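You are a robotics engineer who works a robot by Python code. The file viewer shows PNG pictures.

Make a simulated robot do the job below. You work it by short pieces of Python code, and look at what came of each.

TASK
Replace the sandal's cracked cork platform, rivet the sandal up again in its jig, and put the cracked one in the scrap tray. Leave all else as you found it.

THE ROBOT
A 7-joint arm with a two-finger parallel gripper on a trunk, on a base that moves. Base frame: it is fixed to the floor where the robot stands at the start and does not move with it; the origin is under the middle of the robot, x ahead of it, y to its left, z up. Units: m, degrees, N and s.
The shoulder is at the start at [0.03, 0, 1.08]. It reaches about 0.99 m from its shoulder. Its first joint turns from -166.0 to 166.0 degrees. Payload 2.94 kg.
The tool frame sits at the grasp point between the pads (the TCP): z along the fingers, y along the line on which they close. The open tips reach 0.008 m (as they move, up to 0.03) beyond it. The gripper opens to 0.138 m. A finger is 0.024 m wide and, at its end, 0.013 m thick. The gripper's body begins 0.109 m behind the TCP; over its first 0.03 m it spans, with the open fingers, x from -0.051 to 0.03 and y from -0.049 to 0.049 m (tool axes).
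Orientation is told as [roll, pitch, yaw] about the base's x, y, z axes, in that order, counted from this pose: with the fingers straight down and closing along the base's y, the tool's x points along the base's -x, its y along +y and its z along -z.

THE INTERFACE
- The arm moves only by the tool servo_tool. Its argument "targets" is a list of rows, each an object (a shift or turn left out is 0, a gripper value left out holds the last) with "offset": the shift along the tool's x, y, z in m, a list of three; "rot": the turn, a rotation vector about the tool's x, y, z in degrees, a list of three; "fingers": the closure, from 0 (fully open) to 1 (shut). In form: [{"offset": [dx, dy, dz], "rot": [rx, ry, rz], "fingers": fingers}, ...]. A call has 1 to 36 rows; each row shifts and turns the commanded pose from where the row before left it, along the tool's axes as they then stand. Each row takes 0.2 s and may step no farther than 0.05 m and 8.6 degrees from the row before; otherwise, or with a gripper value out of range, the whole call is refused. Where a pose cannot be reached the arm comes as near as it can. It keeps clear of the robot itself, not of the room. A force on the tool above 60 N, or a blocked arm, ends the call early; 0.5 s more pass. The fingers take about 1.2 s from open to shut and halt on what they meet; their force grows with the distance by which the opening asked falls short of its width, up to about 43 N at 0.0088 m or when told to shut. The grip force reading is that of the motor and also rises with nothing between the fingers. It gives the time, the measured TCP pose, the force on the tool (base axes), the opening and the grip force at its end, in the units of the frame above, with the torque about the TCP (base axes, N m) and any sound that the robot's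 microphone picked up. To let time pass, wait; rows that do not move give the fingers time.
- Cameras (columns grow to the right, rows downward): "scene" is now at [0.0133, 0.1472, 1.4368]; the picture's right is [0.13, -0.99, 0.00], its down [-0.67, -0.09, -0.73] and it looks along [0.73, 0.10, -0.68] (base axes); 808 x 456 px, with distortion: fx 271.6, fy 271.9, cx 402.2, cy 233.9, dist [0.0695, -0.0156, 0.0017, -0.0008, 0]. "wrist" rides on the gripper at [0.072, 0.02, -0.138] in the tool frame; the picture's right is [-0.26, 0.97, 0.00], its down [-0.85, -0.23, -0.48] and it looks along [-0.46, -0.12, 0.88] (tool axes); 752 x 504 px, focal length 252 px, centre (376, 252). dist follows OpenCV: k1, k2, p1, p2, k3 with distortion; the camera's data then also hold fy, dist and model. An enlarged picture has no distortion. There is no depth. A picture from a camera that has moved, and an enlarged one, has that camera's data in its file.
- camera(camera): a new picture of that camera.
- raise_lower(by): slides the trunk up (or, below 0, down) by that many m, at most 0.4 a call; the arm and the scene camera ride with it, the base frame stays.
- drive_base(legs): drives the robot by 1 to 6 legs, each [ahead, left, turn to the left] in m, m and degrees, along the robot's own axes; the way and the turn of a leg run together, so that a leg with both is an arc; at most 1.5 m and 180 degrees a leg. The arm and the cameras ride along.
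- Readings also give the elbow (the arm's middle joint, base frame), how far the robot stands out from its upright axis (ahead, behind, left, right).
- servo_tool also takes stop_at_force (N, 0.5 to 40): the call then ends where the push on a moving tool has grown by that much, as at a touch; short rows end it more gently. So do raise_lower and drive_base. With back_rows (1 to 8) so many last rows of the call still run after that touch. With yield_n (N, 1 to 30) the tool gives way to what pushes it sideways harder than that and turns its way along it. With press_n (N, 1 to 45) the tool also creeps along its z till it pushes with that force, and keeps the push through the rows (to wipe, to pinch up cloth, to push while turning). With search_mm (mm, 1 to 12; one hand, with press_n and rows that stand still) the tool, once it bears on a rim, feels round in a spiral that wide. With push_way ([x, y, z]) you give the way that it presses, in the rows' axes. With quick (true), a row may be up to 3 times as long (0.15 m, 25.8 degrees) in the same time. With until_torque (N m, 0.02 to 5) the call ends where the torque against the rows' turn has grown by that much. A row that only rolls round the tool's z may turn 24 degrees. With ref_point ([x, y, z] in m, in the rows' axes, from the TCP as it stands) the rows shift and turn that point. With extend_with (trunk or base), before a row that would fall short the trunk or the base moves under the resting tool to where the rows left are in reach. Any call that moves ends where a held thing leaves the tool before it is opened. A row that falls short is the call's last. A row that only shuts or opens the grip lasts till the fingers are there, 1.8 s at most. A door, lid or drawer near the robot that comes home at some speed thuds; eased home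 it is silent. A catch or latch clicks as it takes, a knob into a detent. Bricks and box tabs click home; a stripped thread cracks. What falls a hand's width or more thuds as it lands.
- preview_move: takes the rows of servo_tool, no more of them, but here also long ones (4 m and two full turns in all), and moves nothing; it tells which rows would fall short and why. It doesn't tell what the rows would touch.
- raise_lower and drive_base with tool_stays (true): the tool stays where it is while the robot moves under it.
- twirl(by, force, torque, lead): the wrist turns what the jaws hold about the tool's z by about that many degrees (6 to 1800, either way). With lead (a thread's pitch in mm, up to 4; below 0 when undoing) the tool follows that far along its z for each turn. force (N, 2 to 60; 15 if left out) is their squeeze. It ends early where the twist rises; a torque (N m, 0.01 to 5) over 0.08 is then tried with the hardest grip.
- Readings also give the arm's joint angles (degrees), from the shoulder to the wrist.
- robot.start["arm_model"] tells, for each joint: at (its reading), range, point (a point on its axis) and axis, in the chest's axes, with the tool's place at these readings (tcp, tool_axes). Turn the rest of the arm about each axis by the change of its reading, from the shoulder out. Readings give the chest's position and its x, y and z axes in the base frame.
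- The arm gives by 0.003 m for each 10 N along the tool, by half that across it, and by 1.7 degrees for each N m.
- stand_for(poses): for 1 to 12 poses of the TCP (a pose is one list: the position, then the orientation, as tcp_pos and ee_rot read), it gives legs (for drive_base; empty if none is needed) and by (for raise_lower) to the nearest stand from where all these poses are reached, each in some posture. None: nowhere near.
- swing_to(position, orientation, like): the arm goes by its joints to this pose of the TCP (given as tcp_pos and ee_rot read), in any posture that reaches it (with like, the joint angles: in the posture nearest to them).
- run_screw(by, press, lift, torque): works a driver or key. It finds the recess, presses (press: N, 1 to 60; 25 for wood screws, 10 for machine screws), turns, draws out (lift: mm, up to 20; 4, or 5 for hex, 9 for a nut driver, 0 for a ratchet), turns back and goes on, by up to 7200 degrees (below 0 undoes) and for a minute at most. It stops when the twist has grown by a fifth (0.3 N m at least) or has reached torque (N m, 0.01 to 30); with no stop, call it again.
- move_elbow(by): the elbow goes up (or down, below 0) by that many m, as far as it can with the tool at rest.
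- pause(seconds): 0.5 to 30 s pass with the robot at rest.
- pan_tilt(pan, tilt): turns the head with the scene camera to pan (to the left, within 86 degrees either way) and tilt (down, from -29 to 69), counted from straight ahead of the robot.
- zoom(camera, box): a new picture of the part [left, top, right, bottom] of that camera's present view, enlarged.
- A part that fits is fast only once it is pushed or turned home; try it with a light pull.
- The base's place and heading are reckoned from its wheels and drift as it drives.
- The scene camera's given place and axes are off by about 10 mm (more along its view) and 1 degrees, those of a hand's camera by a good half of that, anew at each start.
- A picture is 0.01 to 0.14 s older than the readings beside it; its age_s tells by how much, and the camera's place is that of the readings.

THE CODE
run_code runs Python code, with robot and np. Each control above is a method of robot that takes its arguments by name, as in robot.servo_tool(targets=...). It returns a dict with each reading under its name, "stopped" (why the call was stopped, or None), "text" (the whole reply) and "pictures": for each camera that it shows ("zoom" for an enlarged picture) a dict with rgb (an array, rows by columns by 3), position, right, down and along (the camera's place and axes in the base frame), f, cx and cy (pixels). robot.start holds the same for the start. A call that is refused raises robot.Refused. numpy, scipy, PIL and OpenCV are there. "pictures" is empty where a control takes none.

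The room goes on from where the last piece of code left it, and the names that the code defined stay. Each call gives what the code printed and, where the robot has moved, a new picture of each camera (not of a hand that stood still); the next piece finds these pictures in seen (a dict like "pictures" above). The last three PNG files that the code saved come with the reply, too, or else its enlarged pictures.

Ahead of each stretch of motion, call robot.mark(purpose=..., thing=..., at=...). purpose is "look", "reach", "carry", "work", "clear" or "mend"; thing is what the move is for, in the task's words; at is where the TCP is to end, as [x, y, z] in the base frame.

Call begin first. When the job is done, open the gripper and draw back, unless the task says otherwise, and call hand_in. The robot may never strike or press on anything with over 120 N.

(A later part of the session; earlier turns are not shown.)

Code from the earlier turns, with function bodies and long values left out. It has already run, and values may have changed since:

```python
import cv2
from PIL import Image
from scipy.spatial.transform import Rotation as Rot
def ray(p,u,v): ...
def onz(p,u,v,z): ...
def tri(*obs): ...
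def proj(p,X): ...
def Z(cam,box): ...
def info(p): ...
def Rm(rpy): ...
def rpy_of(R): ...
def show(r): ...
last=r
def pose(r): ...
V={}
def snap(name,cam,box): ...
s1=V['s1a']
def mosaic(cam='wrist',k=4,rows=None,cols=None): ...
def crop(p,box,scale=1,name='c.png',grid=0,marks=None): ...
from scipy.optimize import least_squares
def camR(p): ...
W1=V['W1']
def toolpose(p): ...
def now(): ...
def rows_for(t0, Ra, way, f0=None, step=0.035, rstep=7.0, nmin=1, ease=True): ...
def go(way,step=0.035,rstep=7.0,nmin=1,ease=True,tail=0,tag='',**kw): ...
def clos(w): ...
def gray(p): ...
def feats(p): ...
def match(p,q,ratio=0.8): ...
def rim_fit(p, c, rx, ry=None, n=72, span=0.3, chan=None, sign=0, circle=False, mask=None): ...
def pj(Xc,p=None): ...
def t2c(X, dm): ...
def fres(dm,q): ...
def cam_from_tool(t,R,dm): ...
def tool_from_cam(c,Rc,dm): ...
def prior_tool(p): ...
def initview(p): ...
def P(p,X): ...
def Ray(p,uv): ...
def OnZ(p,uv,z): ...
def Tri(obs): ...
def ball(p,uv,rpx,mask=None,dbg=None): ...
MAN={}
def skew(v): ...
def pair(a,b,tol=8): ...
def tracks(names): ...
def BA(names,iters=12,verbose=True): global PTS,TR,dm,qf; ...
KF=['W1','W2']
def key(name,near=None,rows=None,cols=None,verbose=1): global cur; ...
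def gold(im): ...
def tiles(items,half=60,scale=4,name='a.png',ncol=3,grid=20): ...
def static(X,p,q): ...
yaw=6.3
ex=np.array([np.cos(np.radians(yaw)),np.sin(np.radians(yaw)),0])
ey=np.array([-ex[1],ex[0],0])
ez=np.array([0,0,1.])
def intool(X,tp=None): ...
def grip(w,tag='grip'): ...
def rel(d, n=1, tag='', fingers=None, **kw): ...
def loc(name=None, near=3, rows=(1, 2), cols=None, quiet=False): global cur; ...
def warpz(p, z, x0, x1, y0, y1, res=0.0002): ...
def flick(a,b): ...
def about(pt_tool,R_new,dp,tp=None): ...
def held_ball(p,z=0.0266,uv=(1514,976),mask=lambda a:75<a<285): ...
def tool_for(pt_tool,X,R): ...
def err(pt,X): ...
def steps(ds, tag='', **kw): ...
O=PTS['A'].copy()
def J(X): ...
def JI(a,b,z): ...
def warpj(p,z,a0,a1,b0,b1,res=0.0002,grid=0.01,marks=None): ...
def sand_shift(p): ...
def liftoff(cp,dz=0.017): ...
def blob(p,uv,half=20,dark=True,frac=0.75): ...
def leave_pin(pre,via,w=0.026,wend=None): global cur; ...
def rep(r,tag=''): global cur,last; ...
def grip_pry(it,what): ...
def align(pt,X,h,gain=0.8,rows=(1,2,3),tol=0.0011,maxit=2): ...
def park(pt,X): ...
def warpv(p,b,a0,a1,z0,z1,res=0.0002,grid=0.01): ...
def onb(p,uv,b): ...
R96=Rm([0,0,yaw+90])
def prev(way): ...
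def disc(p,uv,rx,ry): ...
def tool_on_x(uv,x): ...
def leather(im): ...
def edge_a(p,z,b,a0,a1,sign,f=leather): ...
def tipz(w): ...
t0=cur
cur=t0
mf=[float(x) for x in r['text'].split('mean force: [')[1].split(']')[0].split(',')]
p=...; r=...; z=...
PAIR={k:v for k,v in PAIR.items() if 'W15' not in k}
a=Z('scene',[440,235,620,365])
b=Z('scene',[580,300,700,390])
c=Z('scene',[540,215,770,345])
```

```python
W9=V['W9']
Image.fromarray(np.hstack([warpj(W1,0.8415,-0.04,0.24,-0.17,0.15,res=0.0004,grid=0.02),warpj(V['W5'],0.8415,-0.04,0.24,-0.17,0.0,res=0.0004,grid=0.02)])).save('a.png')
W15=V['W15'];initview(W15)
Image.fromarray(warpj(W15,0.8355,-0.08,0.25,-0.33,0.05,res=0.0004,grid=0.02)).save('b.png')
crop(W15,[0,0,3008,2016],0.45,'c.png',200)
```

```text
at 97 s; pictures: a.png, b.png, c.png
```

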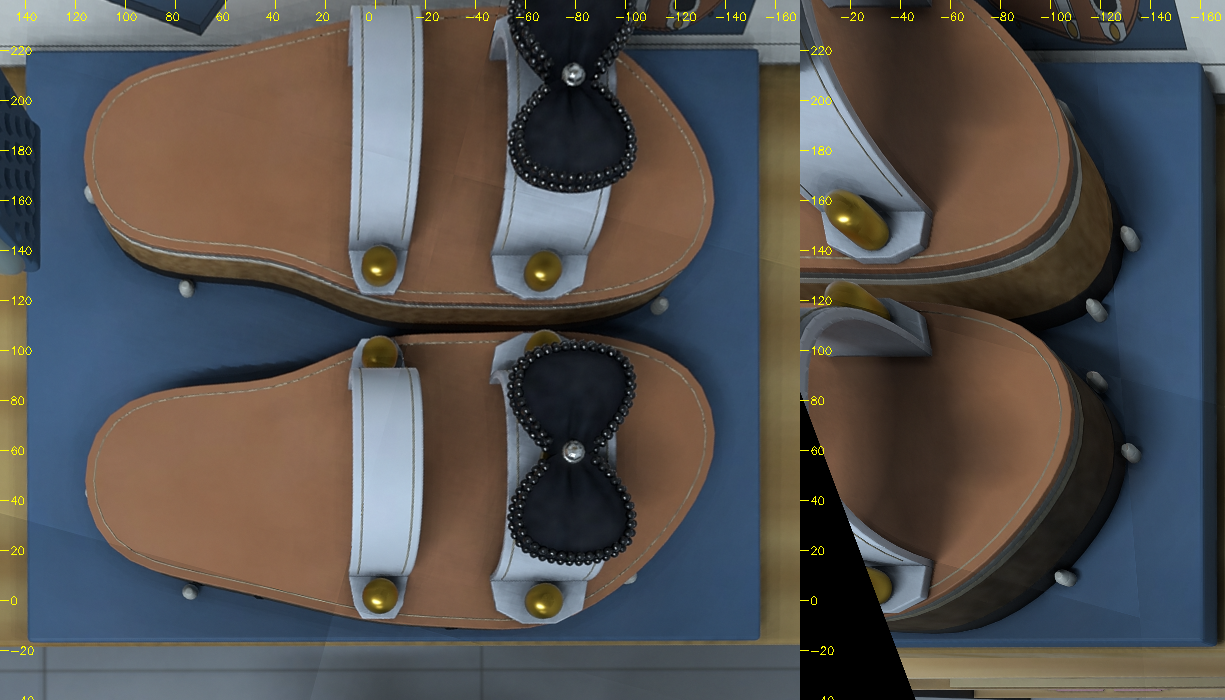

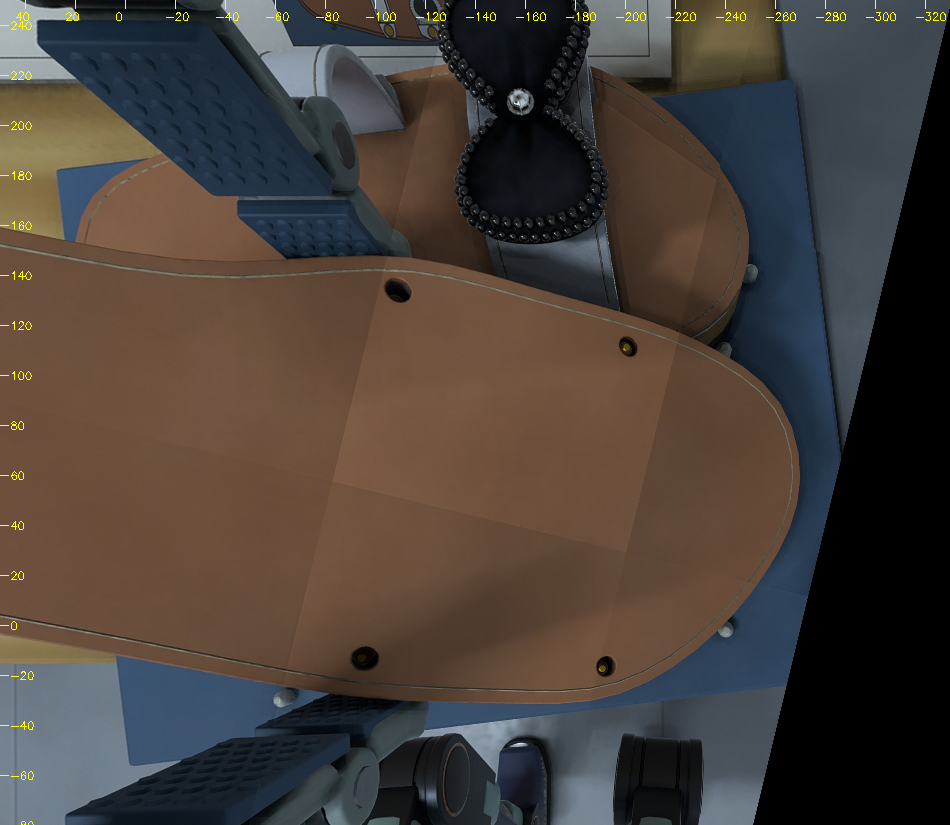

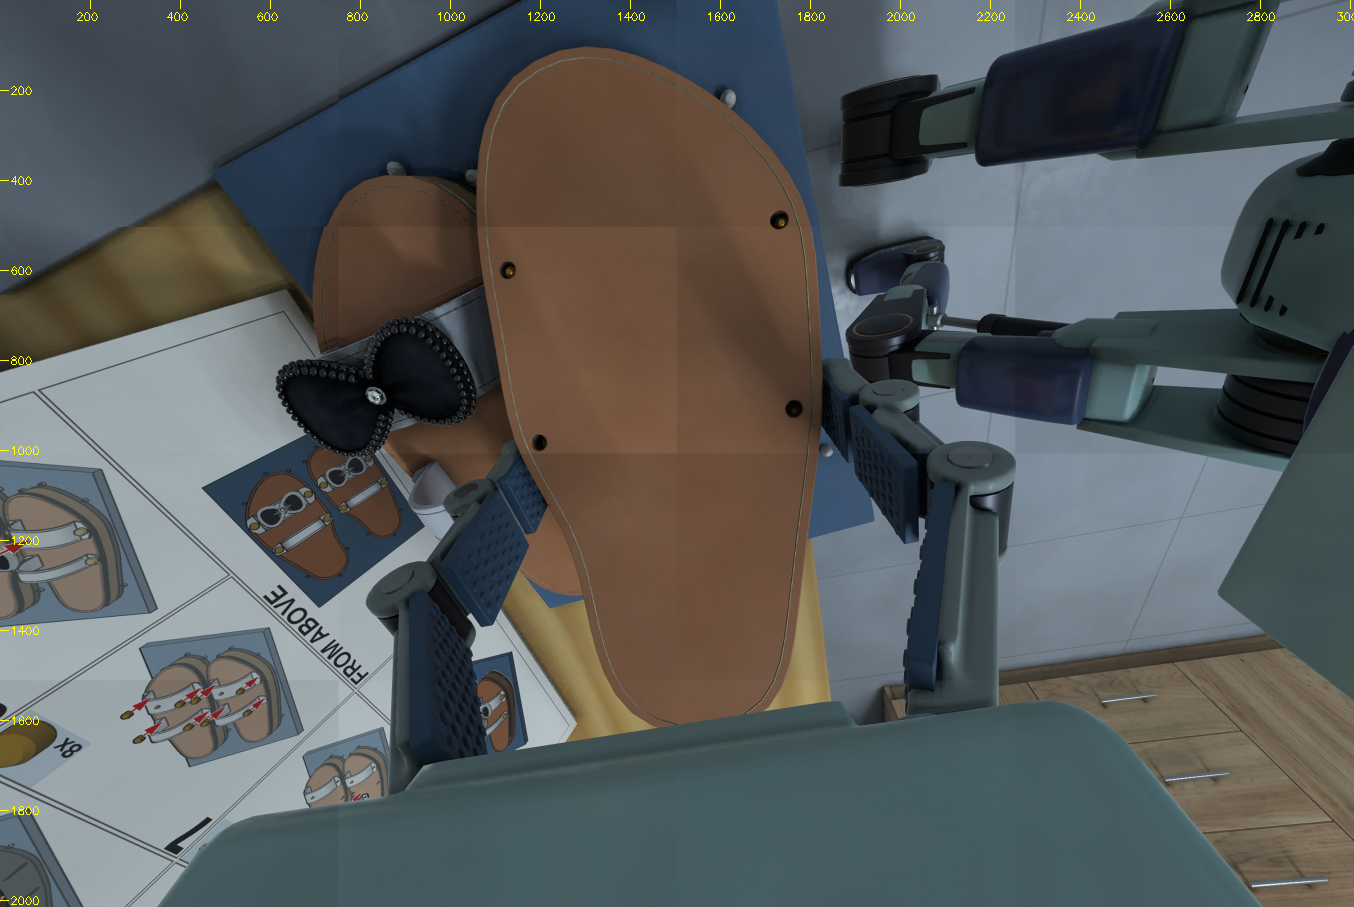

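```python
zp=0.8425
cand={'n1':((0.004,0.074),['W1','W3','W4','W7']),'n3':((0.009,-0.1065),['W2','W4','W5','W6']),'n4':((0.059,-0.132),['W5','W6','W8','W10']),'n5':((0.088,-0.1185),['W5','W6','W8','W12']),'f1':((0.124,0.0755),['W1','W3','W9','W11']),'f4':((0.145,-0.132),['W5','W8','W10','W12']),'f5':((0.1165,-0.1185),['W5','W8','W10','W13'])}
items=[(V[a],P(V[a],JI(*ab,zp)),[P(V[a],JI(*ab,zp))]) for n,(ab,vs) in cand.items() for a in vs]
tiles(items[:16],40,4,'a.png',4,10);tiles(items[16:],40,4,'b.png',4,10)
Image.fromarray(warpj(W1,0.8355,-0.04,0.24,-0.17,0.15,res=0.0003,grid=0.02)).save('c.png')
```

```text
at 97 s; pictures: a.png, b.png, c.png
```

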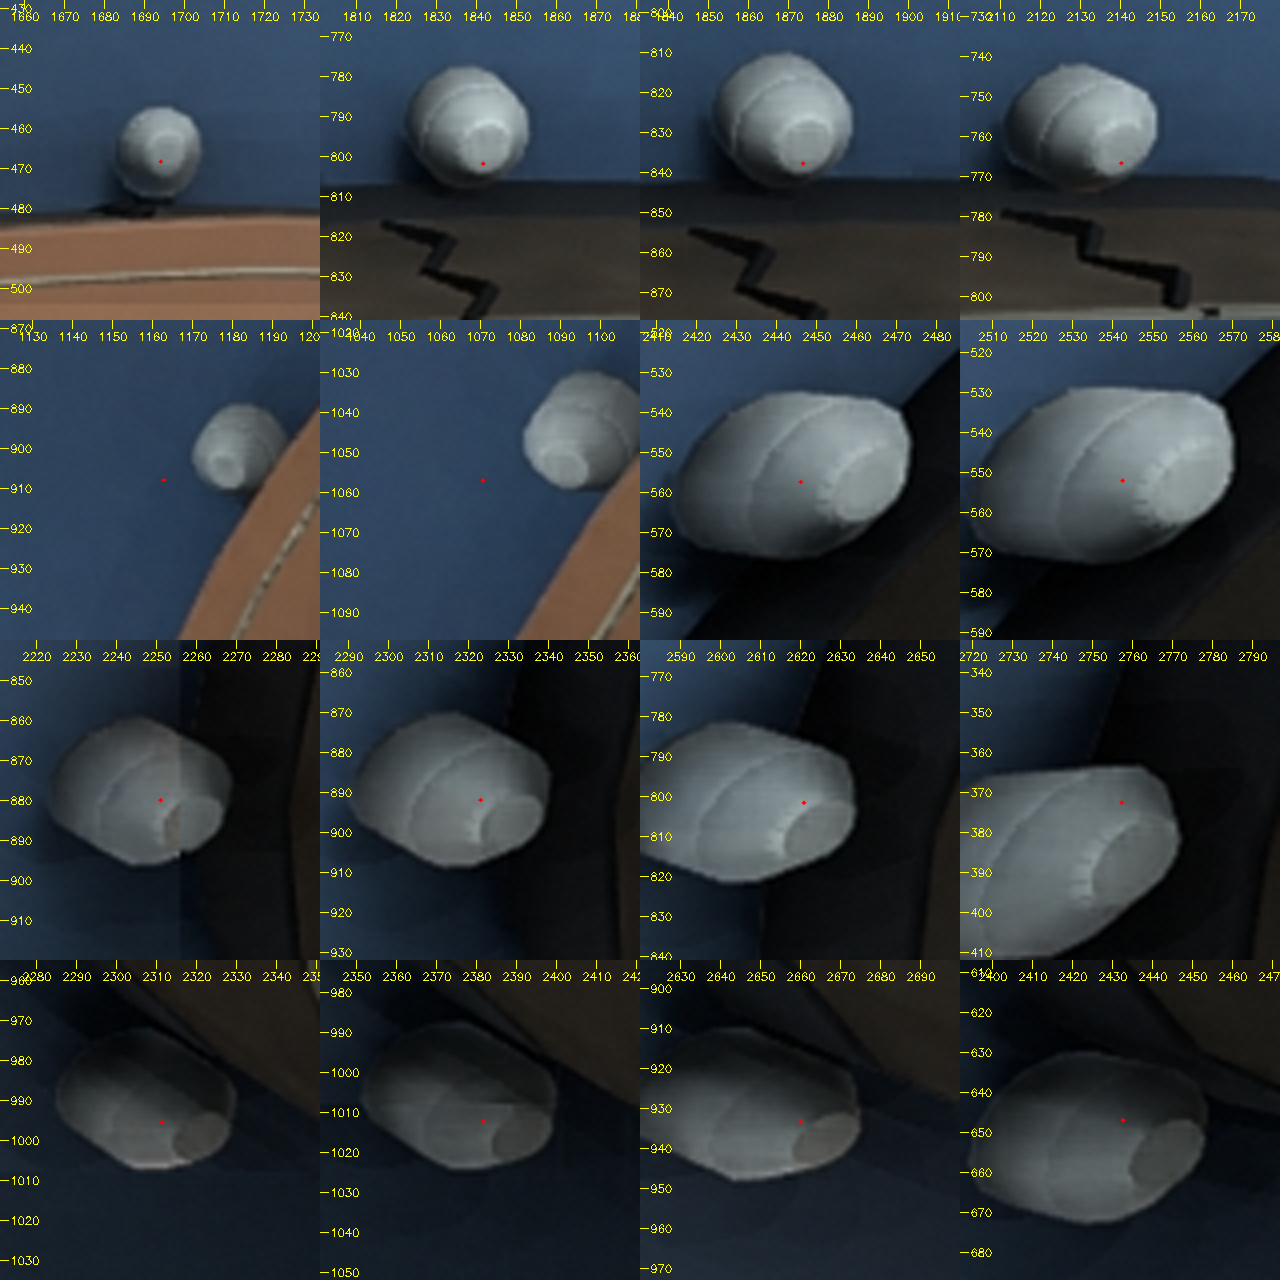

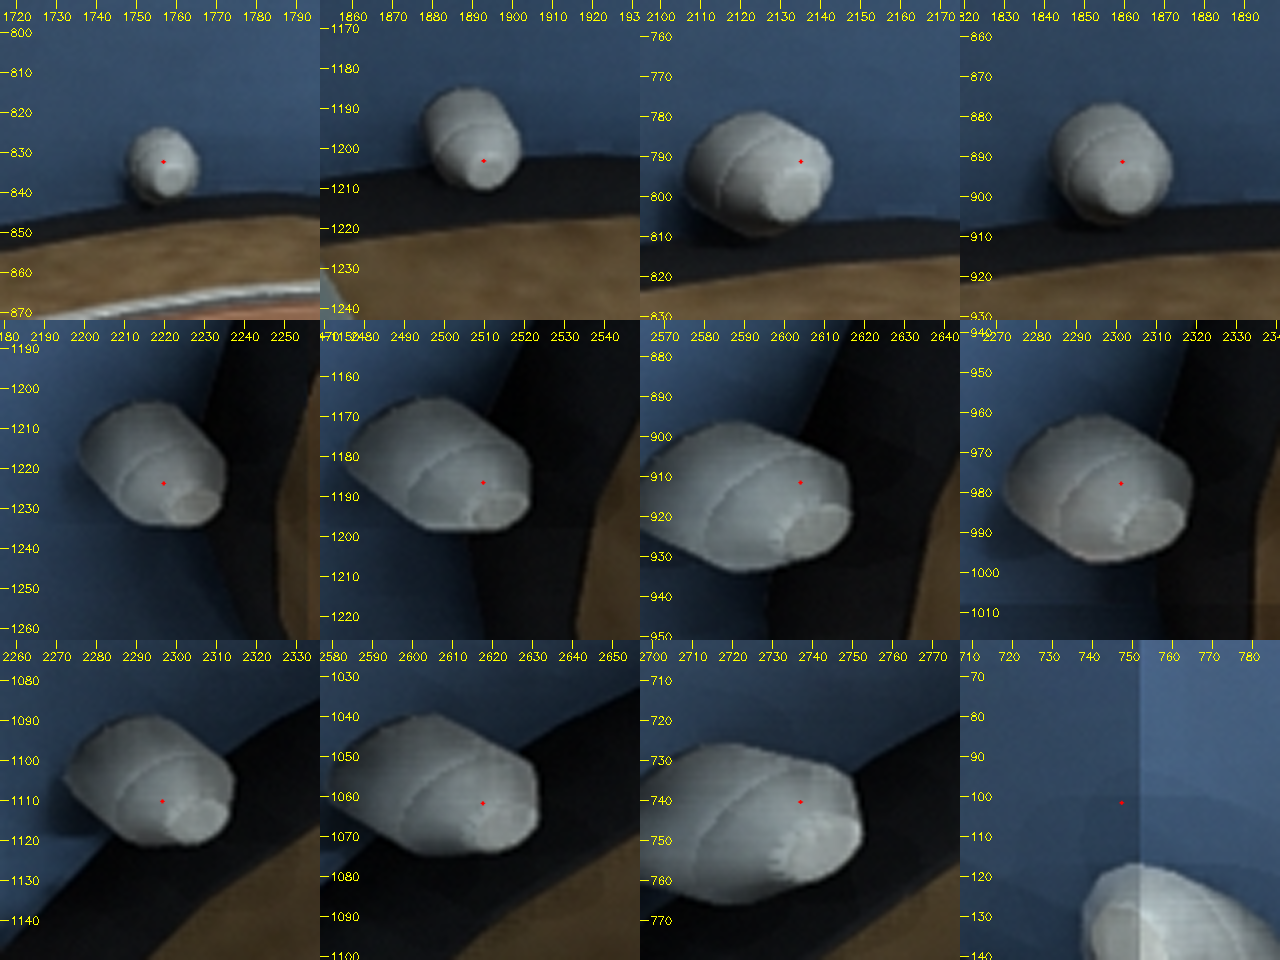

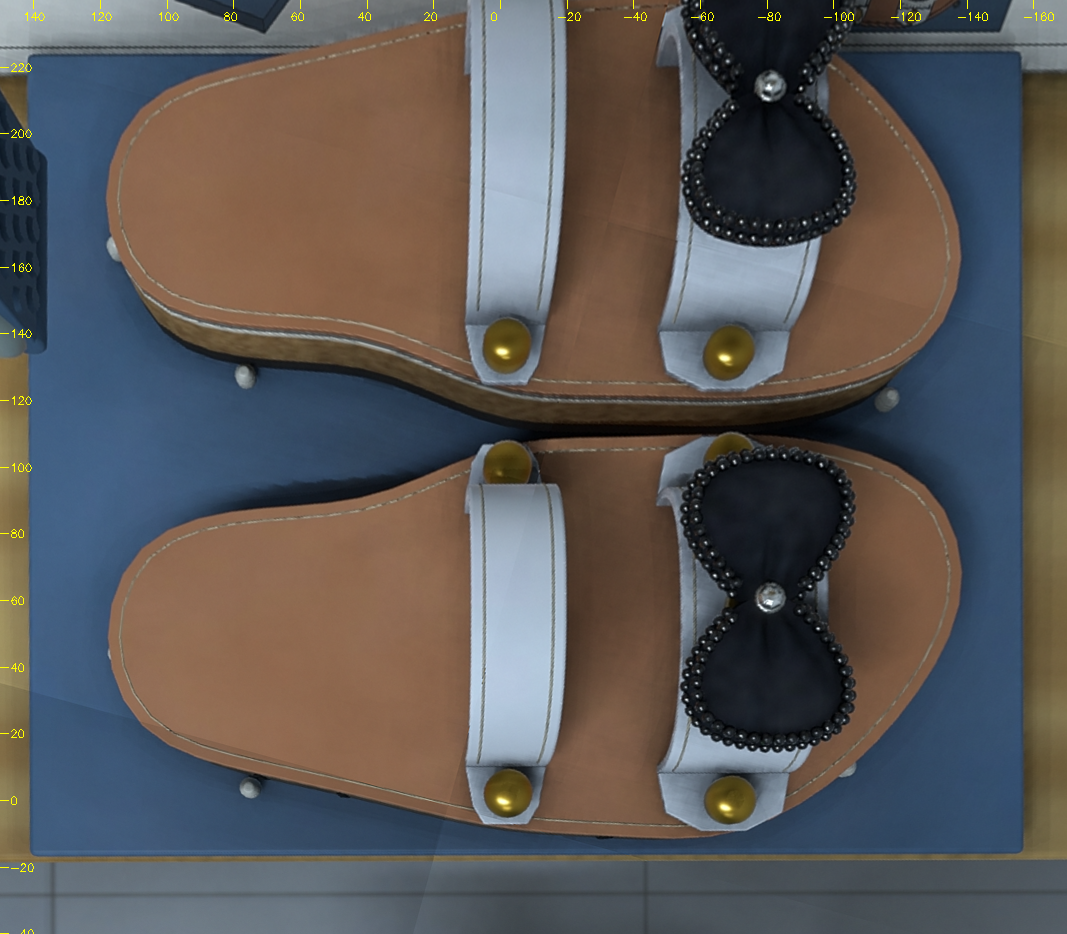

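```python
MAN.update({'n1':dict(W1=(1694.5,465),W3=(1842.3,796.7),W4=(1874.7,832),W7=(2140.3,762.3)),
'n3':dict(W2=(1178.5,904.7),W4=(1091.3,1053.7),W5=(2462.3,557.5),W6=(2557.5,552.7)),
'n4':dict(W5=(2259.3,885.7),W6=(2330.7,897.3),W8=(2624.7,808.3),W10=(2760.3,387)),
'n5':dict(W5=(2321.5,998.5),W6=(2391.5,1015),W8=(2666.5,937.5),W12=(2443.5,655)),
'f1':dict(W1=(1758.3,837),W3=(1893.3,1206),W9=(2132.5,799.3),W11=(1859.5,898.3)),
'f4':dict(W5=(2227.7,1229.7),W8=(2514,1192.7),W10=(2608,923.3),W12=(2309.3,987)),
'f5':dict(W5=(2306.3,1115),W8=(2623,1066.7),W10=(2742,753))})
for a in KF: V[a]['ep']=0
BA(KF,verbose=0)
for n in ('n1','n3','n4','n5','f1','f4','f5','A','B','E','F','P1','P2','P3','P4'): print(n,np.round(J(PTS[n])*1000,1),[round(float(np.linalg.norm(P(V[a],PTS[n])-u)),1) for a,u in MAN[n].items()])
OLD={n:J(x) for n,x in PTS.items()}
def static(X,p,q):
    a,b,z=J(X)
    if z<0.815: return a<0.5 and X[0]>0.5
    if a>0.222 and -0.215<b<0.25: return True     # poster
    if b>0.16: return True                         # left of the jig
    if p.get('ep',99)==q.get('ep',99) and p is not q: return True
    return False
W15['ep']=1
for a in ('W13','W14','W1','W9','W11','W12','W10','W8'): pair(a,'W15')
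KF.append('W15');BA(KF,verbose=2);cur=W15['tool'];print({k:len(v) for k,v in PAIR.items() if 'W15' in k})
tiles([(W15,c,None) for c in [(1617,218),(880,372),(1050,392),(1835,1000),(1731,488),(1128,600),(1763,907),(1197,981)]],40,4,'a.png',4,10)
```

```text
n1 [  3.2  74.4 841.6] [0.2, 0.1, 0.3, 0.8]
n3 [  10.2 -102.7  840.7] [1.5, 0.0, 0.5, 0.7]
n4 [  61.4 -129.4  840.9] [0.4, 0.1, 0.1, 0.1]
n5 [  90.4 -115.4  840.9] [0.2, 0.2, 0.3, 0.2]
f1 [126.5  75.8 840.9] [0.4, 0.2, 0.1, 0.5]
f4 [ 148.9 -129.2  841. ] [0.3, 0.4, 0.2, 1.3]
f5 [ 120.2 -114.9  840.5] [0.1, 0.9, 0.3]
A [1.000e-01 0.000e+00 8.704e+02] [0.0, 0.0, 0.3, 0.3]
B [ -1.7 -60.  870.2] [0.2, 0.0, 0.2, 0.6]
E [1.212e+02 4.000e-01 8.702e+02] [0.0, 0.1, 0.1]
F [119.1 -59.5 870.6] [0.3, 0.1]
P1 [  38.4 -272.5  827.8] [0.3, 0.5, 0.3, 0.2, 0.3]
P2 [  39.1 -322.5  827.8] [0.5, 0.2, 0.1, 0.0, 0.2]
P3 [  88.4 -272.   827.7] [0.4, 0.7, 0.1, 0.1, 0.1]
P4 [  89.  -321.8  827.9] [0.2, 0.4, 0.1, 0.1]
W14 tool [0.6312 0.0878 0.87  ] [ 0.12  0.17 96.44] -prior mm [-0.01  0.65  0.3 ] inl 500 / 510 med 0.08
W15 tool [ 0.6499 -0.0775  0.9288] [-0.39 -2.32 97.92] -prior mm [-1.08  0.97 -0.52] inl 205 / 225 med 0.15
dm [ 3.42  2.48 -0.79] [ 0.347 -0.821  0.04 ] sd [0.19 0.1  0.4  0.5  0.64 0.53]
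{('W13', 'W15'): 29, ('W14', 'W15'): 12, ('W1', 'W15'): 131, ('W9', 'W15'): 125, ('W11', 'W15'): 53, ('W12', 'W15'): 51, ('W10', 'W15'): 22, ('W8', 'W15'): 28}
at 97 s; pictures: a.png
```

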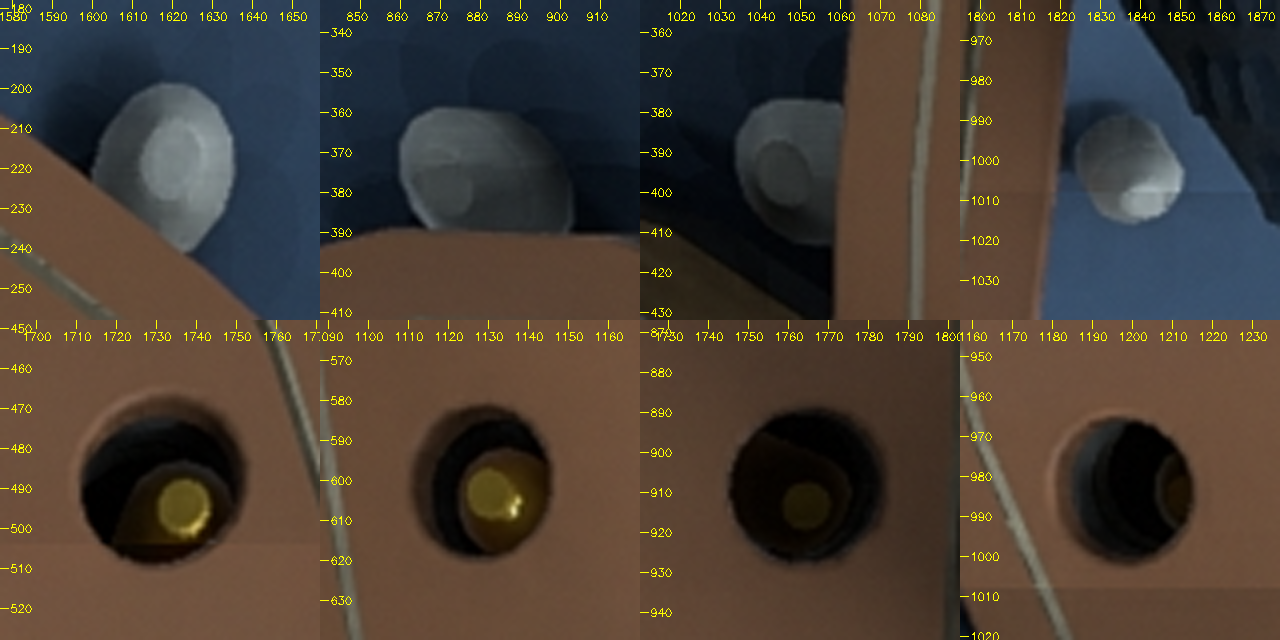

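```python
def R2(t): return np.array([[np.cos(t),-np.sin(t)],[np.sin(t),np.cos(t)]])
def fit2(src,dst):
    s=np.array(src)[:,:2];d=np.array(dst)[:,:2];sc,dc=s.mean(0),d.mean(0);H=(s-sc).T@(d-dc);t=np.arctan2(H[0,1]-H[1,0],H[0,0]+H[1,1]);o=dc-R2(t)@sc
    return (o,t),np.linalg.norm(s@R2(t).T+o-d,axis=1)
def ap(Tm,x): 
    x=np.array(x,float);y=x.copy();y[...,:2]=x[...,:2]@R2(Tm[1]).T+Tm[0];return y
zp=0.841
obs={'n3':(1620.5,217.7),'f4':(872,380),'f5':(1045,394.7),'n1':(1842,1009)}
TJ,res=fit2([OLD[n] for n in obs],[J(OnZ(W15,u,zp)) for u in obs.values()]);print('jig',TJ[0]*1000,np.degrees(TJ[1]),res*1000)
print('corners',np.round(ap(TJ,[[-.016,.141],[-.016,-.1567],[.224,-.1567],[.224,.141]])*1000))
HOLE=np.array([[0,0,0],[-.002,-.06,0],[.088,0,0],[.09,-.06,0.]])
JB=np.stack([ex,ey,ez],1)
def pnp(p,model,uv,x0):
    f=lambda x:(P(p,(model@Rot.from_rotvec(x[3:]).as_matrix().T+x[:3])@JB.T+O)-np.array(uv)).ravel()
    s=least_squares(f,x0,x_scale=1e-3);return s.x[:3],Rot.from_rotvec(s.x[3:]).as_matrix(),s.fun
ts,Rs,res=pnp(W15,HOLE,[(1765,908),(1731.5,487.5),(1198,983.3),(1128.3,600.3)],[0,-.14,.92,.35,0,0])
print('sole',ts*1000,Rot.from_matrix(Rs).as_euler('xyz',degrees=True),np.round(res,1))
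tj=J(cur[0]);Rj=JB.T@cur[1];print('tool',tj*1000)
for s in(-1,1):
    for x in(-.012,.012): print('tip corner in sole',s,x,np.round(((tj+Rj@np.array([x,s*0.054,tipz(.108)]))-ts)@Rs*1000,1))
for n,k,uv in [('A',0,(1764.7,913.5)),('B',1,(1737,494.3)),('D',3,(1130,603.3))]:
    o=(J(W15['c'])-ts)@Rs;d=(Ray(W15,uv)@JB)@Rs
    print(n,[np.round((o+d*(z-o[2])/d[2]-HOLE[k])[:2]*1000,1) for z in(0,-.003,-.006,-.009,-.012)])
for n,x in [('toe top',(.06,-.1254,0)),('toe bot',(.06,-.1254,-.0215)),('heel bot',(.044,.109,-.0215))]: print(n,np.round((ts+Rs@np.array(x))*1000,1))
```

```text
jig [ -24.61959572 -138.09379598] 6.792958091015335 [0.10824393 0.75315644 0.41243322 0.7430107 ]
corners [[ -57.    0.]
 [ -22. -296.]
 [ 216. -267.]
 [ 181.   28.]]
sole [   1.71782237 -146.89211419  930.9226883 ] [27.94895503  2.93614211 -3.65118451] [ 0.2  0.2 -0.3 -0.   0.1 -0.1 -0.  -0.1]
tool [  43.72131684 -138.23188099  928.78998537]
tip corner in sole -1 -0.012 [ 95.1  17.5 -29. ]
tip corner in sole -1 0.012 [ 97.4  -4.  -18.6]
tip corner in sole 1 -0.012 [-12.2   5.8 -29.9]
tip corner in sole 1 0.012 [-10.  -15.7 -19.5]
A [array([0.2, 0.8]), array([-0.2,  0.8]), array([-0.6,  0.8]), array([-1. ,  0.8]), array([-1.4,  0.8])]
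B [array([-0.7,  1.1]), array([-1.1, -0.1]), array([-1.6, -1.3]), array([-2. , -2.5]), array([-2.5, -3.6])]
D [array([-0.2,  0.5]), array([ 1.2, -0.7]), array([ 2.6, -1.9]), array([ 3.9, -3.1]), array([ 5.3, -4.2])]
toe top [  51.5 -261.1  869.2]
toe bot [  51.1 -250.9  850.2]
heel bot [ 54.  -43.6 960.7]
at 97 s; pictures: none, as the robot has not moved
```

```python
sz=Z('scene',[388,145,560,268]);T,X,oi,ov,e,names=TR
XX=[];UU=[]
for a in ('W1','W9','W11','W13','W15','W6','W8','W12'):
    q=V[a];look={tuple(np.round(o[a],2)):k for k,(n,o,s) in enumerate(T) if a in o and n is None and len(o)>=3}
    for i,j in match(q,sz,0.85):
        k=look.get(tuple(np.round(q['kp'][i],2)))
        if k is not None and J(X[k])[0]>0.222 and e[oi==k].max()<1 and np.linalg.norm(proj(sz,X[k])-sz['kp'][j])<60: XX.append(X[k]);UU.append(sz['kp'][j])
XX=np.array(XX);UU=np.array(UU);print(len(XX))
def scv(p,x=None):
    x=ds if x is None else x;R=camR(p);q=dict(p);q['c']=np.array(p['position'])+R@x[:3];q['Rc']=R@Rot.from_rotvec(x[3:]).as_matrix();return q
sj=Z('scene',[440,235,620,365])
o1={'A':(346,366),'B':(484,387),'E':(339,156),'F':(460,171),'n1':(174,374.5),'n3':(561.5,411.5),'f1':(186,168.5)}
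def f(x):
    r=[((P(scv(sz,x),XX)-UU)/1.0).ravel(),((P(scv(s1,x),[PTS[n] for n in o1])-np.array(list(o1.values())))/0.7).ravel(),x/np.r_[[.015]*3,[.02]*3]]
    return np.concatenate(r)
ds=np.zeros(6)
for fs in(30,8,2): s=least_squares(f,ds,loss='cauchy',f_scale=fs,x_scale=1e-3);ds=s.x
print(ds[:3]*1000,np.degrees(ds[3:]));er=np.linalg.norm(P(scv(sz),XX)-UU,axis=1);print(np.median(er),(er<2).sum(),np.round(P(scv(s1),[PTS[n] for n in o1])-np.array(list(o1.values())),1))
def SZ(box): return scv(Z('scene',box))
sm=SZ([560,290,700,385]);Image.fromarray(warpj(sm,0.828,-0.07,0.16,-0.52,-0.27,res=0.00025,grid=0.02)).save('a.png')
sm2=SZ([520,210,808,400]);Image.fromarray(warpj(sm2,0.828,-0.08,0.44,-0.72,-0.2,res=0.0005,grid=0.04)).save('b.png')
sl=SZ([180,195,460,345]);Image.fromarray(warpj(sl,0.8238,-0.06,0.44,0.0,0.75,res=0.0006,grid=0.04)).save('c.png')
```

```text
40
[-9.21922468 -3.51688067 17.55827674] [-0.01832841 -0.05773141 -0.47228584]
0.253901483162291 36 [[-0.1  1.2]
 [-0.2  1.1]
 [-0.2 -0.9]
 [-0.9 -0.2]
 [ 0.6 -0.4]
 [ 0.4 -1.9]
 [ 0.6 -2. ]]
at 97 s; pictures: a.png, b.png, c.png
```

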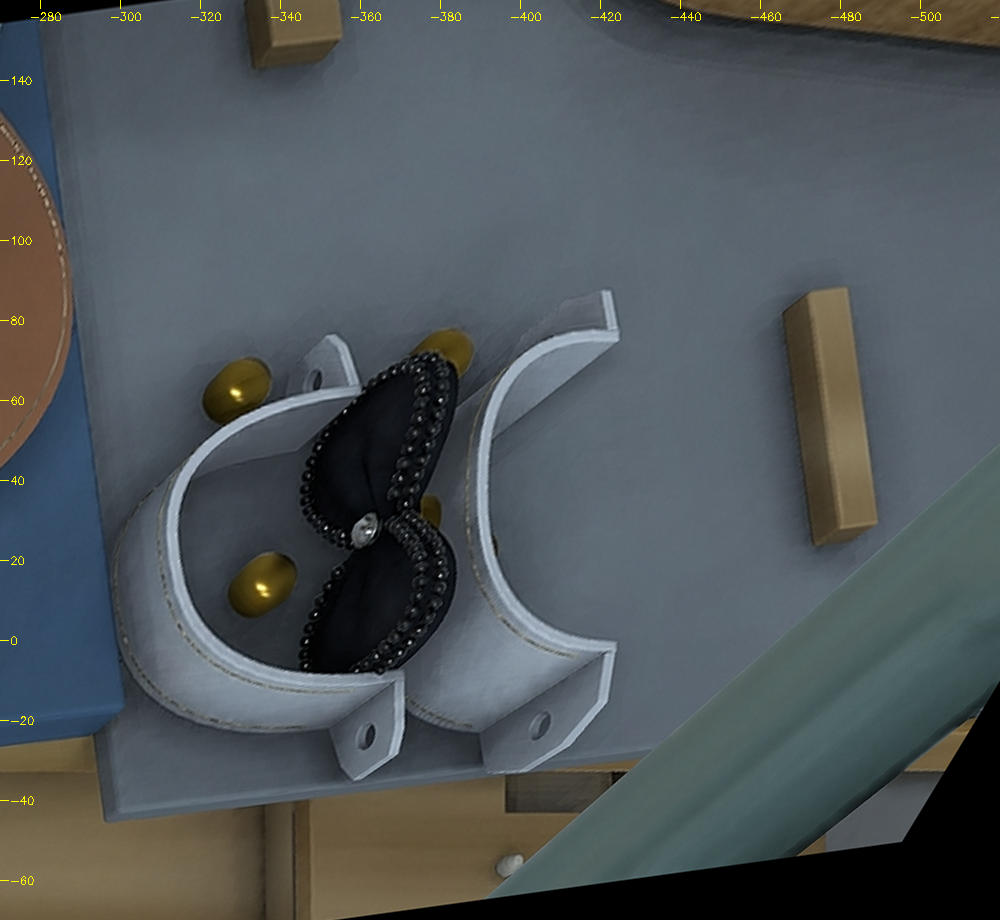

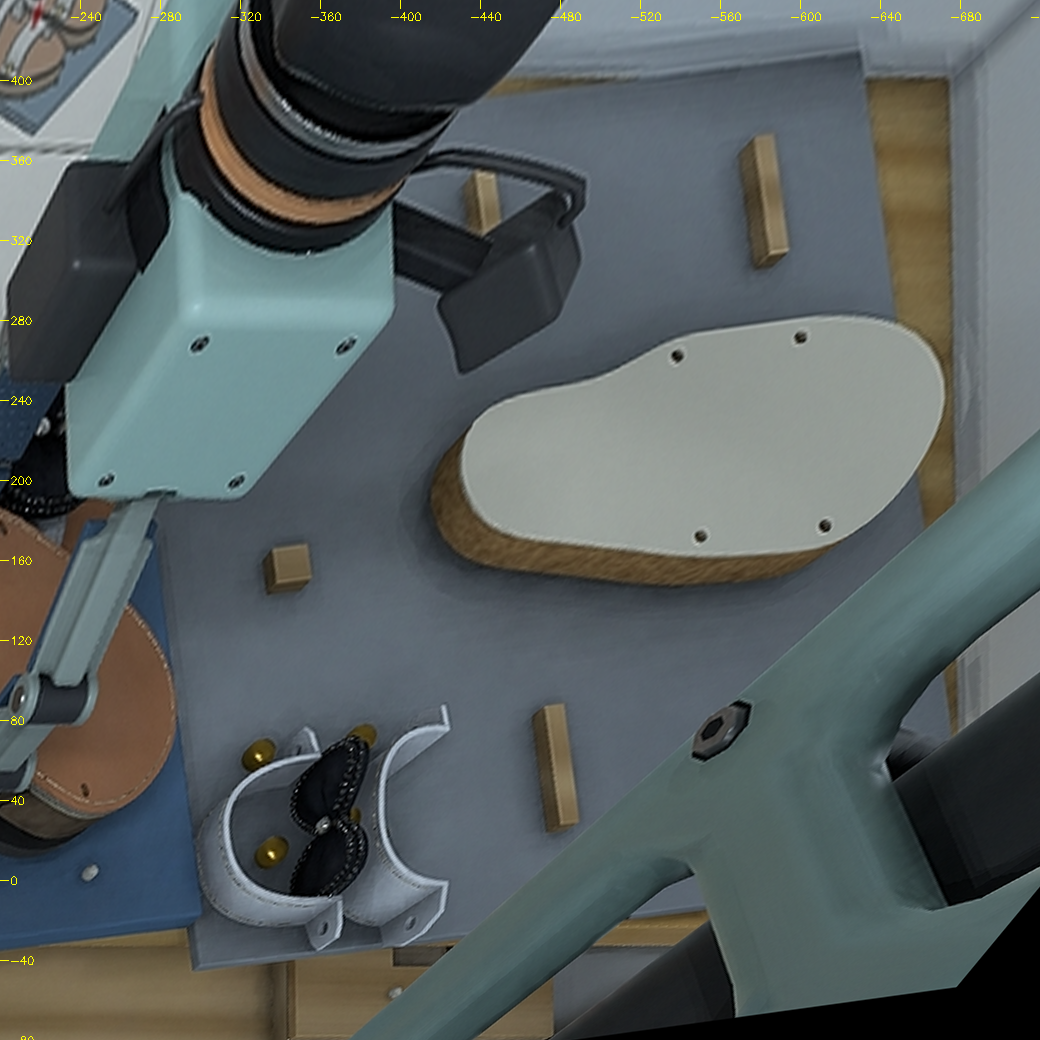

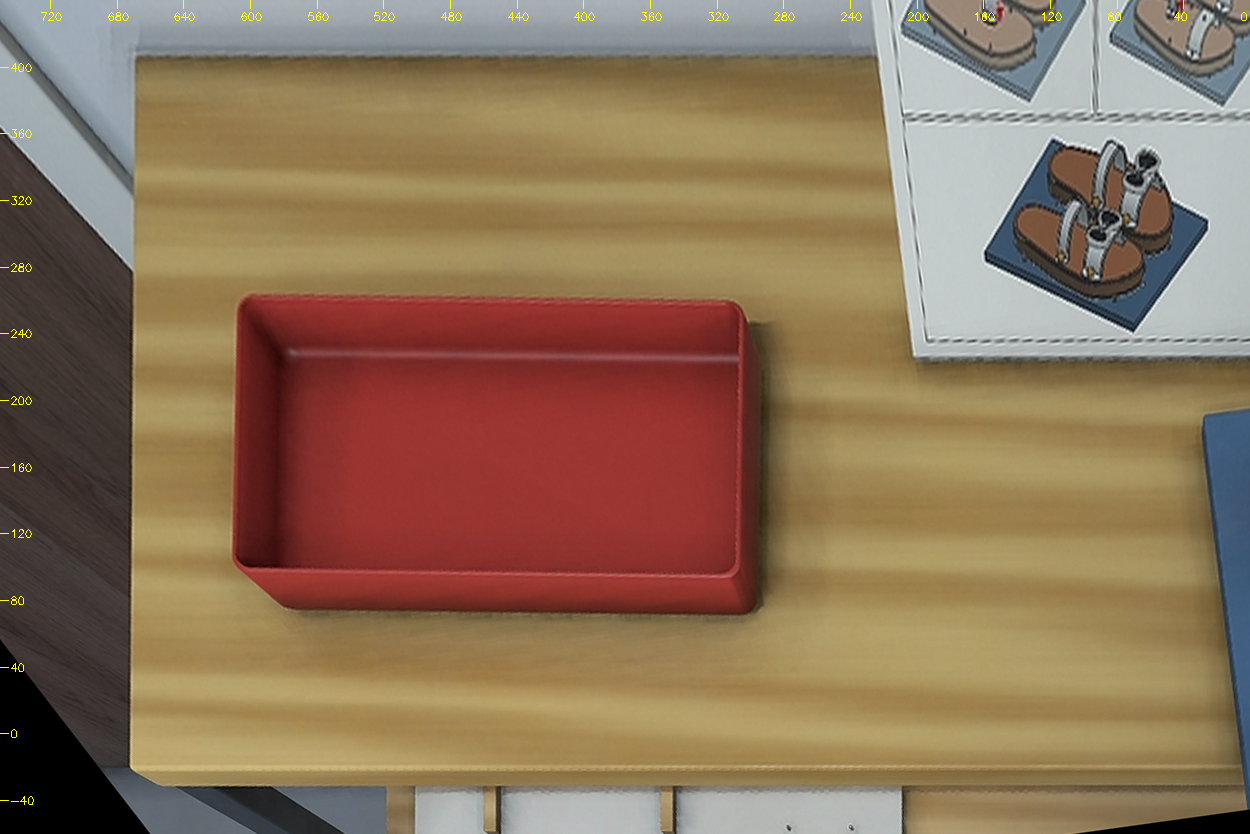

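```python
def sole_rel(ts,Rs,tp=None):   # tool in the sole's frame
    t,R=tp or cur;return Rs.T@(J(t)-ts),Rs.T@(JB.T@R)
def tool_at(rel_,ts,Rs): return O+JB@(ts+Rs@rel_[0]),JB@Rs@rel_[1]
def E(x,y,z): return Rot.from_euler('xyz',[x,y,z],degrees=True).as_matrix()
relS=sole_rel(ts,Rs);toe=np.array([.06,-.1254,-.0215]);yj=np.degrees(TJ[1])
seat_toe=ap(TJ,[0.060,-0.1254,0])
way=[]
for tilt,pit,yw,z,db in [(25,2,0,0.853,0.003),(20,1,4,0.853,0.002),(14,0,yj,0.853,0.0015),(8,0,yj,0.854,0.001),(4,0,yj,0.856,0.0005)]:
    Rk=E(tilt,pit,yw);tk=np.array([seat_toe[0],seat_toe[1]+db,z])-Rk@toe;way.append((*tool_at(relS,tk,Rk),None));print(np.round(J(way[-1][0])*1000,1),np.round(rpy_of(way[-1][1]),1))
prev(way)
robot.mark(purpose='mend',thing='outsole hanging from the cracked platform, back between its pins',at=way[-1][0].tolist())
r=go(way,step=0.008,rstep=3.0,stop_at_force=8,tail=1)
def keyn(name,ep,near=5,extra=(),verbose=1):
    global cur
    V[name]=mosaic();p=V[name];p['ep']=ep;initview(p)
    cand=sorted(KF,key=lambda a:np.linalg.norm(V[a]['c']-p['c'])+0.1*Rot.from_matrix(V[a]['Rc'].T@p['Rc']).magnitude())[:near]
    for a in list(dict.fromkeys(list(cand)+list(extra))): pair(a,name)
    KF.append(name);BA(KF,iters=9,verbose=verbose);cur=p['tool'];return p
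p=keyn('W16',2,extra=('W1','W9'))
a=Z('scene',[440,255,610,365]);Image.fromarray(a['rgb']).save('a.png')
crop(p,[400,0,2600,1700],0.55,'b.png',100)
```

```text
[  33.7 -136.6  925.5] [ -1.    0.7 101.7]
[  23.8 -133.3  914.8] [ -1.6   5.8 105.8]
[  16.3 -129.7  901.5] [ -2.   11.8 108.6]
[  15.8 -125.8  888.9] [ -1.4  17.8 108.7]
[  15.5 -124.2  881.6] [ -1.   21.8 108.9]
every row is in reach
 t 100.3 pos [ 0.6229 -0.0679  0.8828] rpy [ -0.83  21.58 108.97] F [0.1, 0.2, -2.3] M [0.05, 0.0, 0.0] w 0.108 g 42.8 q [3.4, 15.4, 10.6, 134.4, -44.5, 35.9, -58.3] stop  ['stops so far: 1, the hardest at 68 N']
W16 tool [ 0.6219 -0.0667  0.8814] [ -0.75  21.59 109.03] -prior mm [-1.38  0.35 -0.87] inl 148 / 151 med 0.11
dm [ 3.38  2.48 -0.69] [ 0.349 -0.837  0.04 ] sd [0.19 0.1  0.4  0.48 0.61 0.52]
at 100 s; pictures: scene, wrist, a.png, b.png
```

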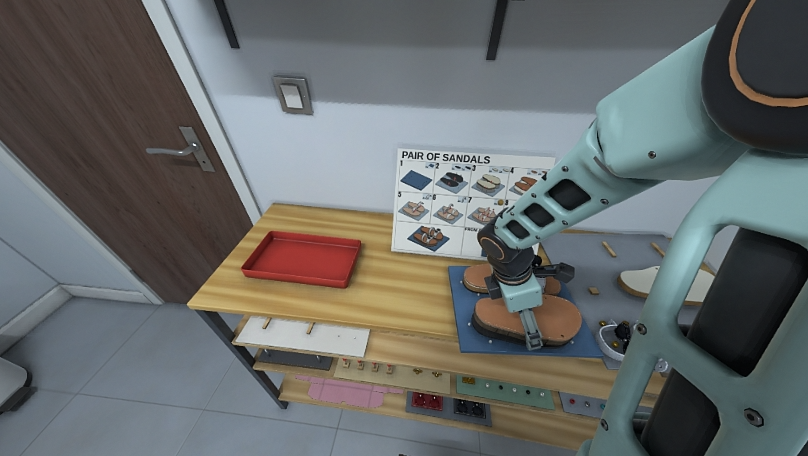

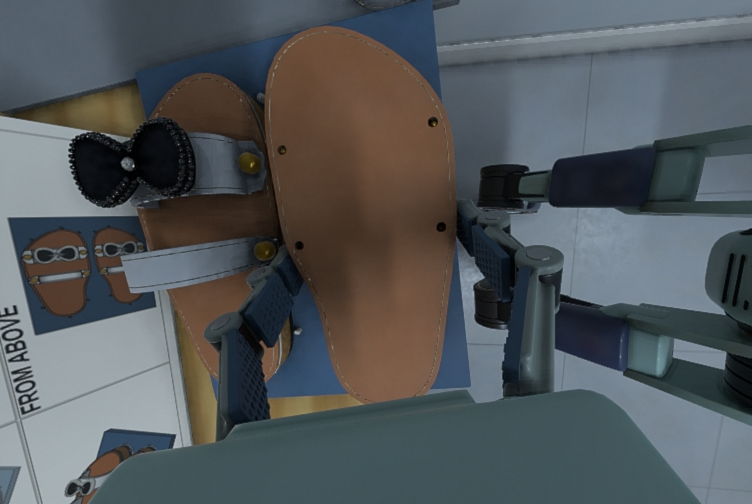

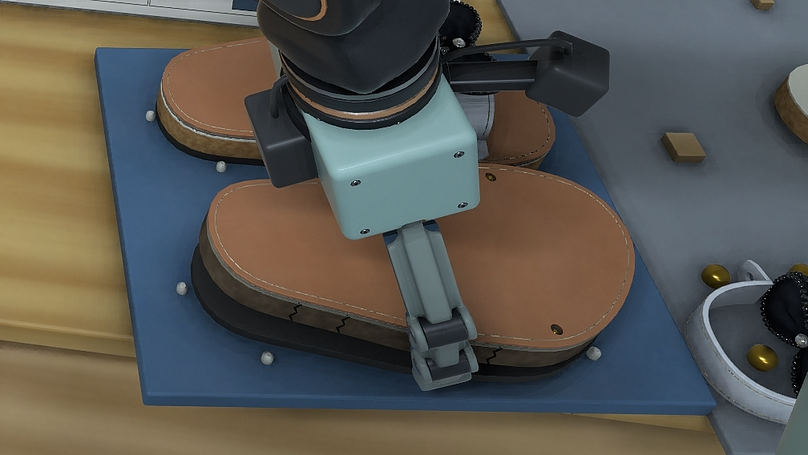

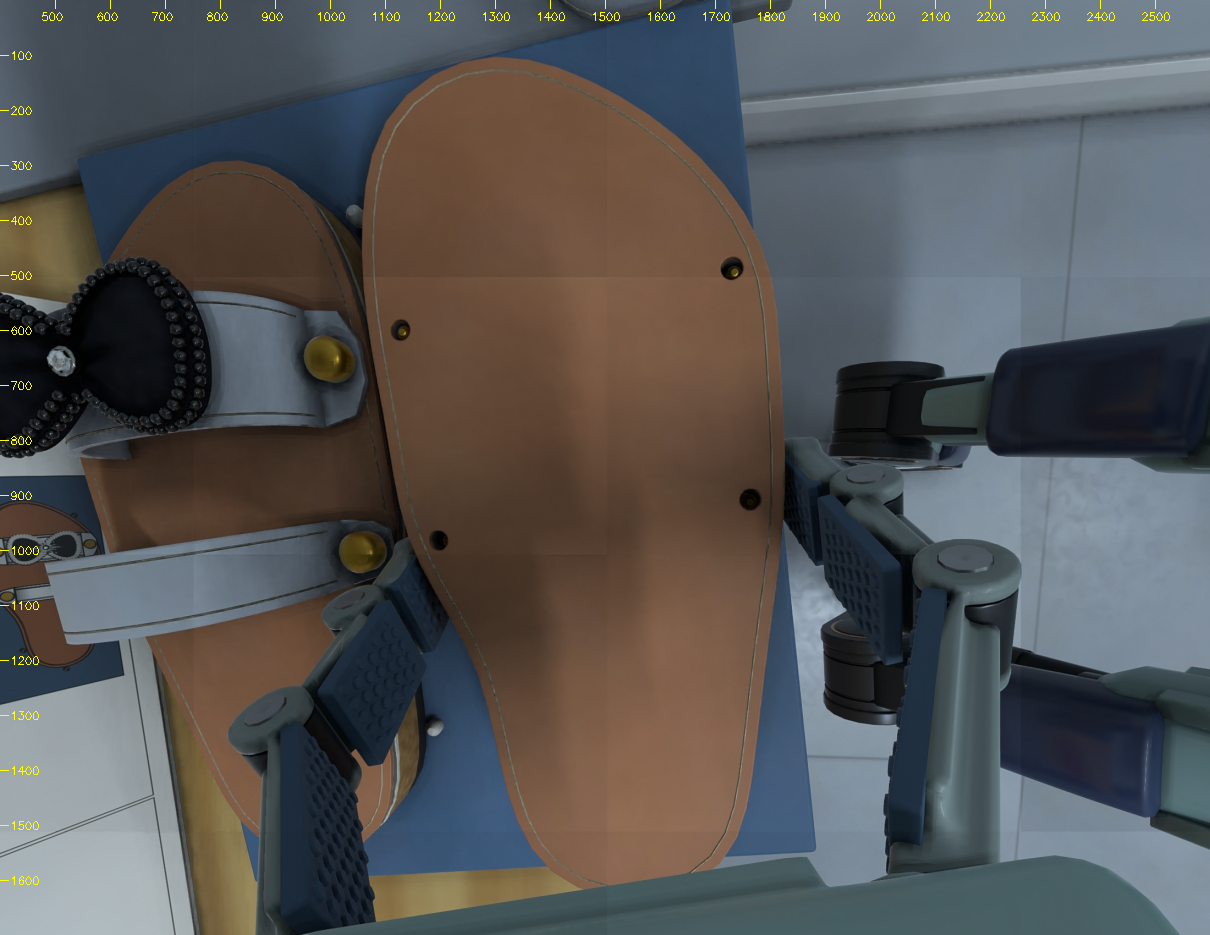

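```python
W16=p
def holes_fit(p,uvs,half=40):
    out=[]
    for uv in uvs:
        c=np.array(uv,float);r_=19
        for span in(0.4,0.2):
            pts=rim_fit(p,c,r_,span=span,chan=lambda im:im[...,0],sign=1);(cx,cy),(w,h),an=cv2.fitEllipse(pts.astype(np.float32));c=np.array([cx,cy]);r_=(w+h)/4
        out.append(c)
    return out
uvs=[(1765,908),(1731.5,487.5),(1198,983.3),(1128.3,600.3)]
d15=holes_fit(W15,uvs);d16=holes_fit(W16,uvs);print(np.round(np.array(d16)-d15,1))
uv16=np.array(uvs)+np.median(np.array(d16)-d15,0)
ts,Rs,res=pnp(W16,HOLE,uv16,[-.02,-.14,.88,.07,0,0.1]);print('sole',ts*1000,Rot.from_matrix(Rs).as_euler('xyz',degrees=True),np.round(res,1))
tiles([(W16,c,[P(W16,JI(*ap(TJ,OLD[n])))]) for n,c in [('f5',(1043,390)),('f1',(1190,1322)),('E',(1058,1003)),('F',(997,652))]]+[(W16,c,None) for c in uvs],40,4,'a.png',4,10)
sj=SZ([460,290,590,360]);crop(sj,[0,0,808,436],1.6,'b.png',50,marks=[P(sj,JI(*ap(TJ,OLD[n]))) for n in ('n1','n3','n4','n5','f1')])
```

```text
[[-0.4 -0.2]
 [-1.1 -0.6]
 [-0.4 -0.8]
 [-0.2 -0.3]]
sole [ -22.77276793 -139.67304977  886.00054539] [4.19745805 0.21149011 6.8500728 ] [ 0.2  0.2 -0.3 -0.   0.1 -0.1  0.  -0.1]
at 100 s; pictures: a.png, b.png
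```

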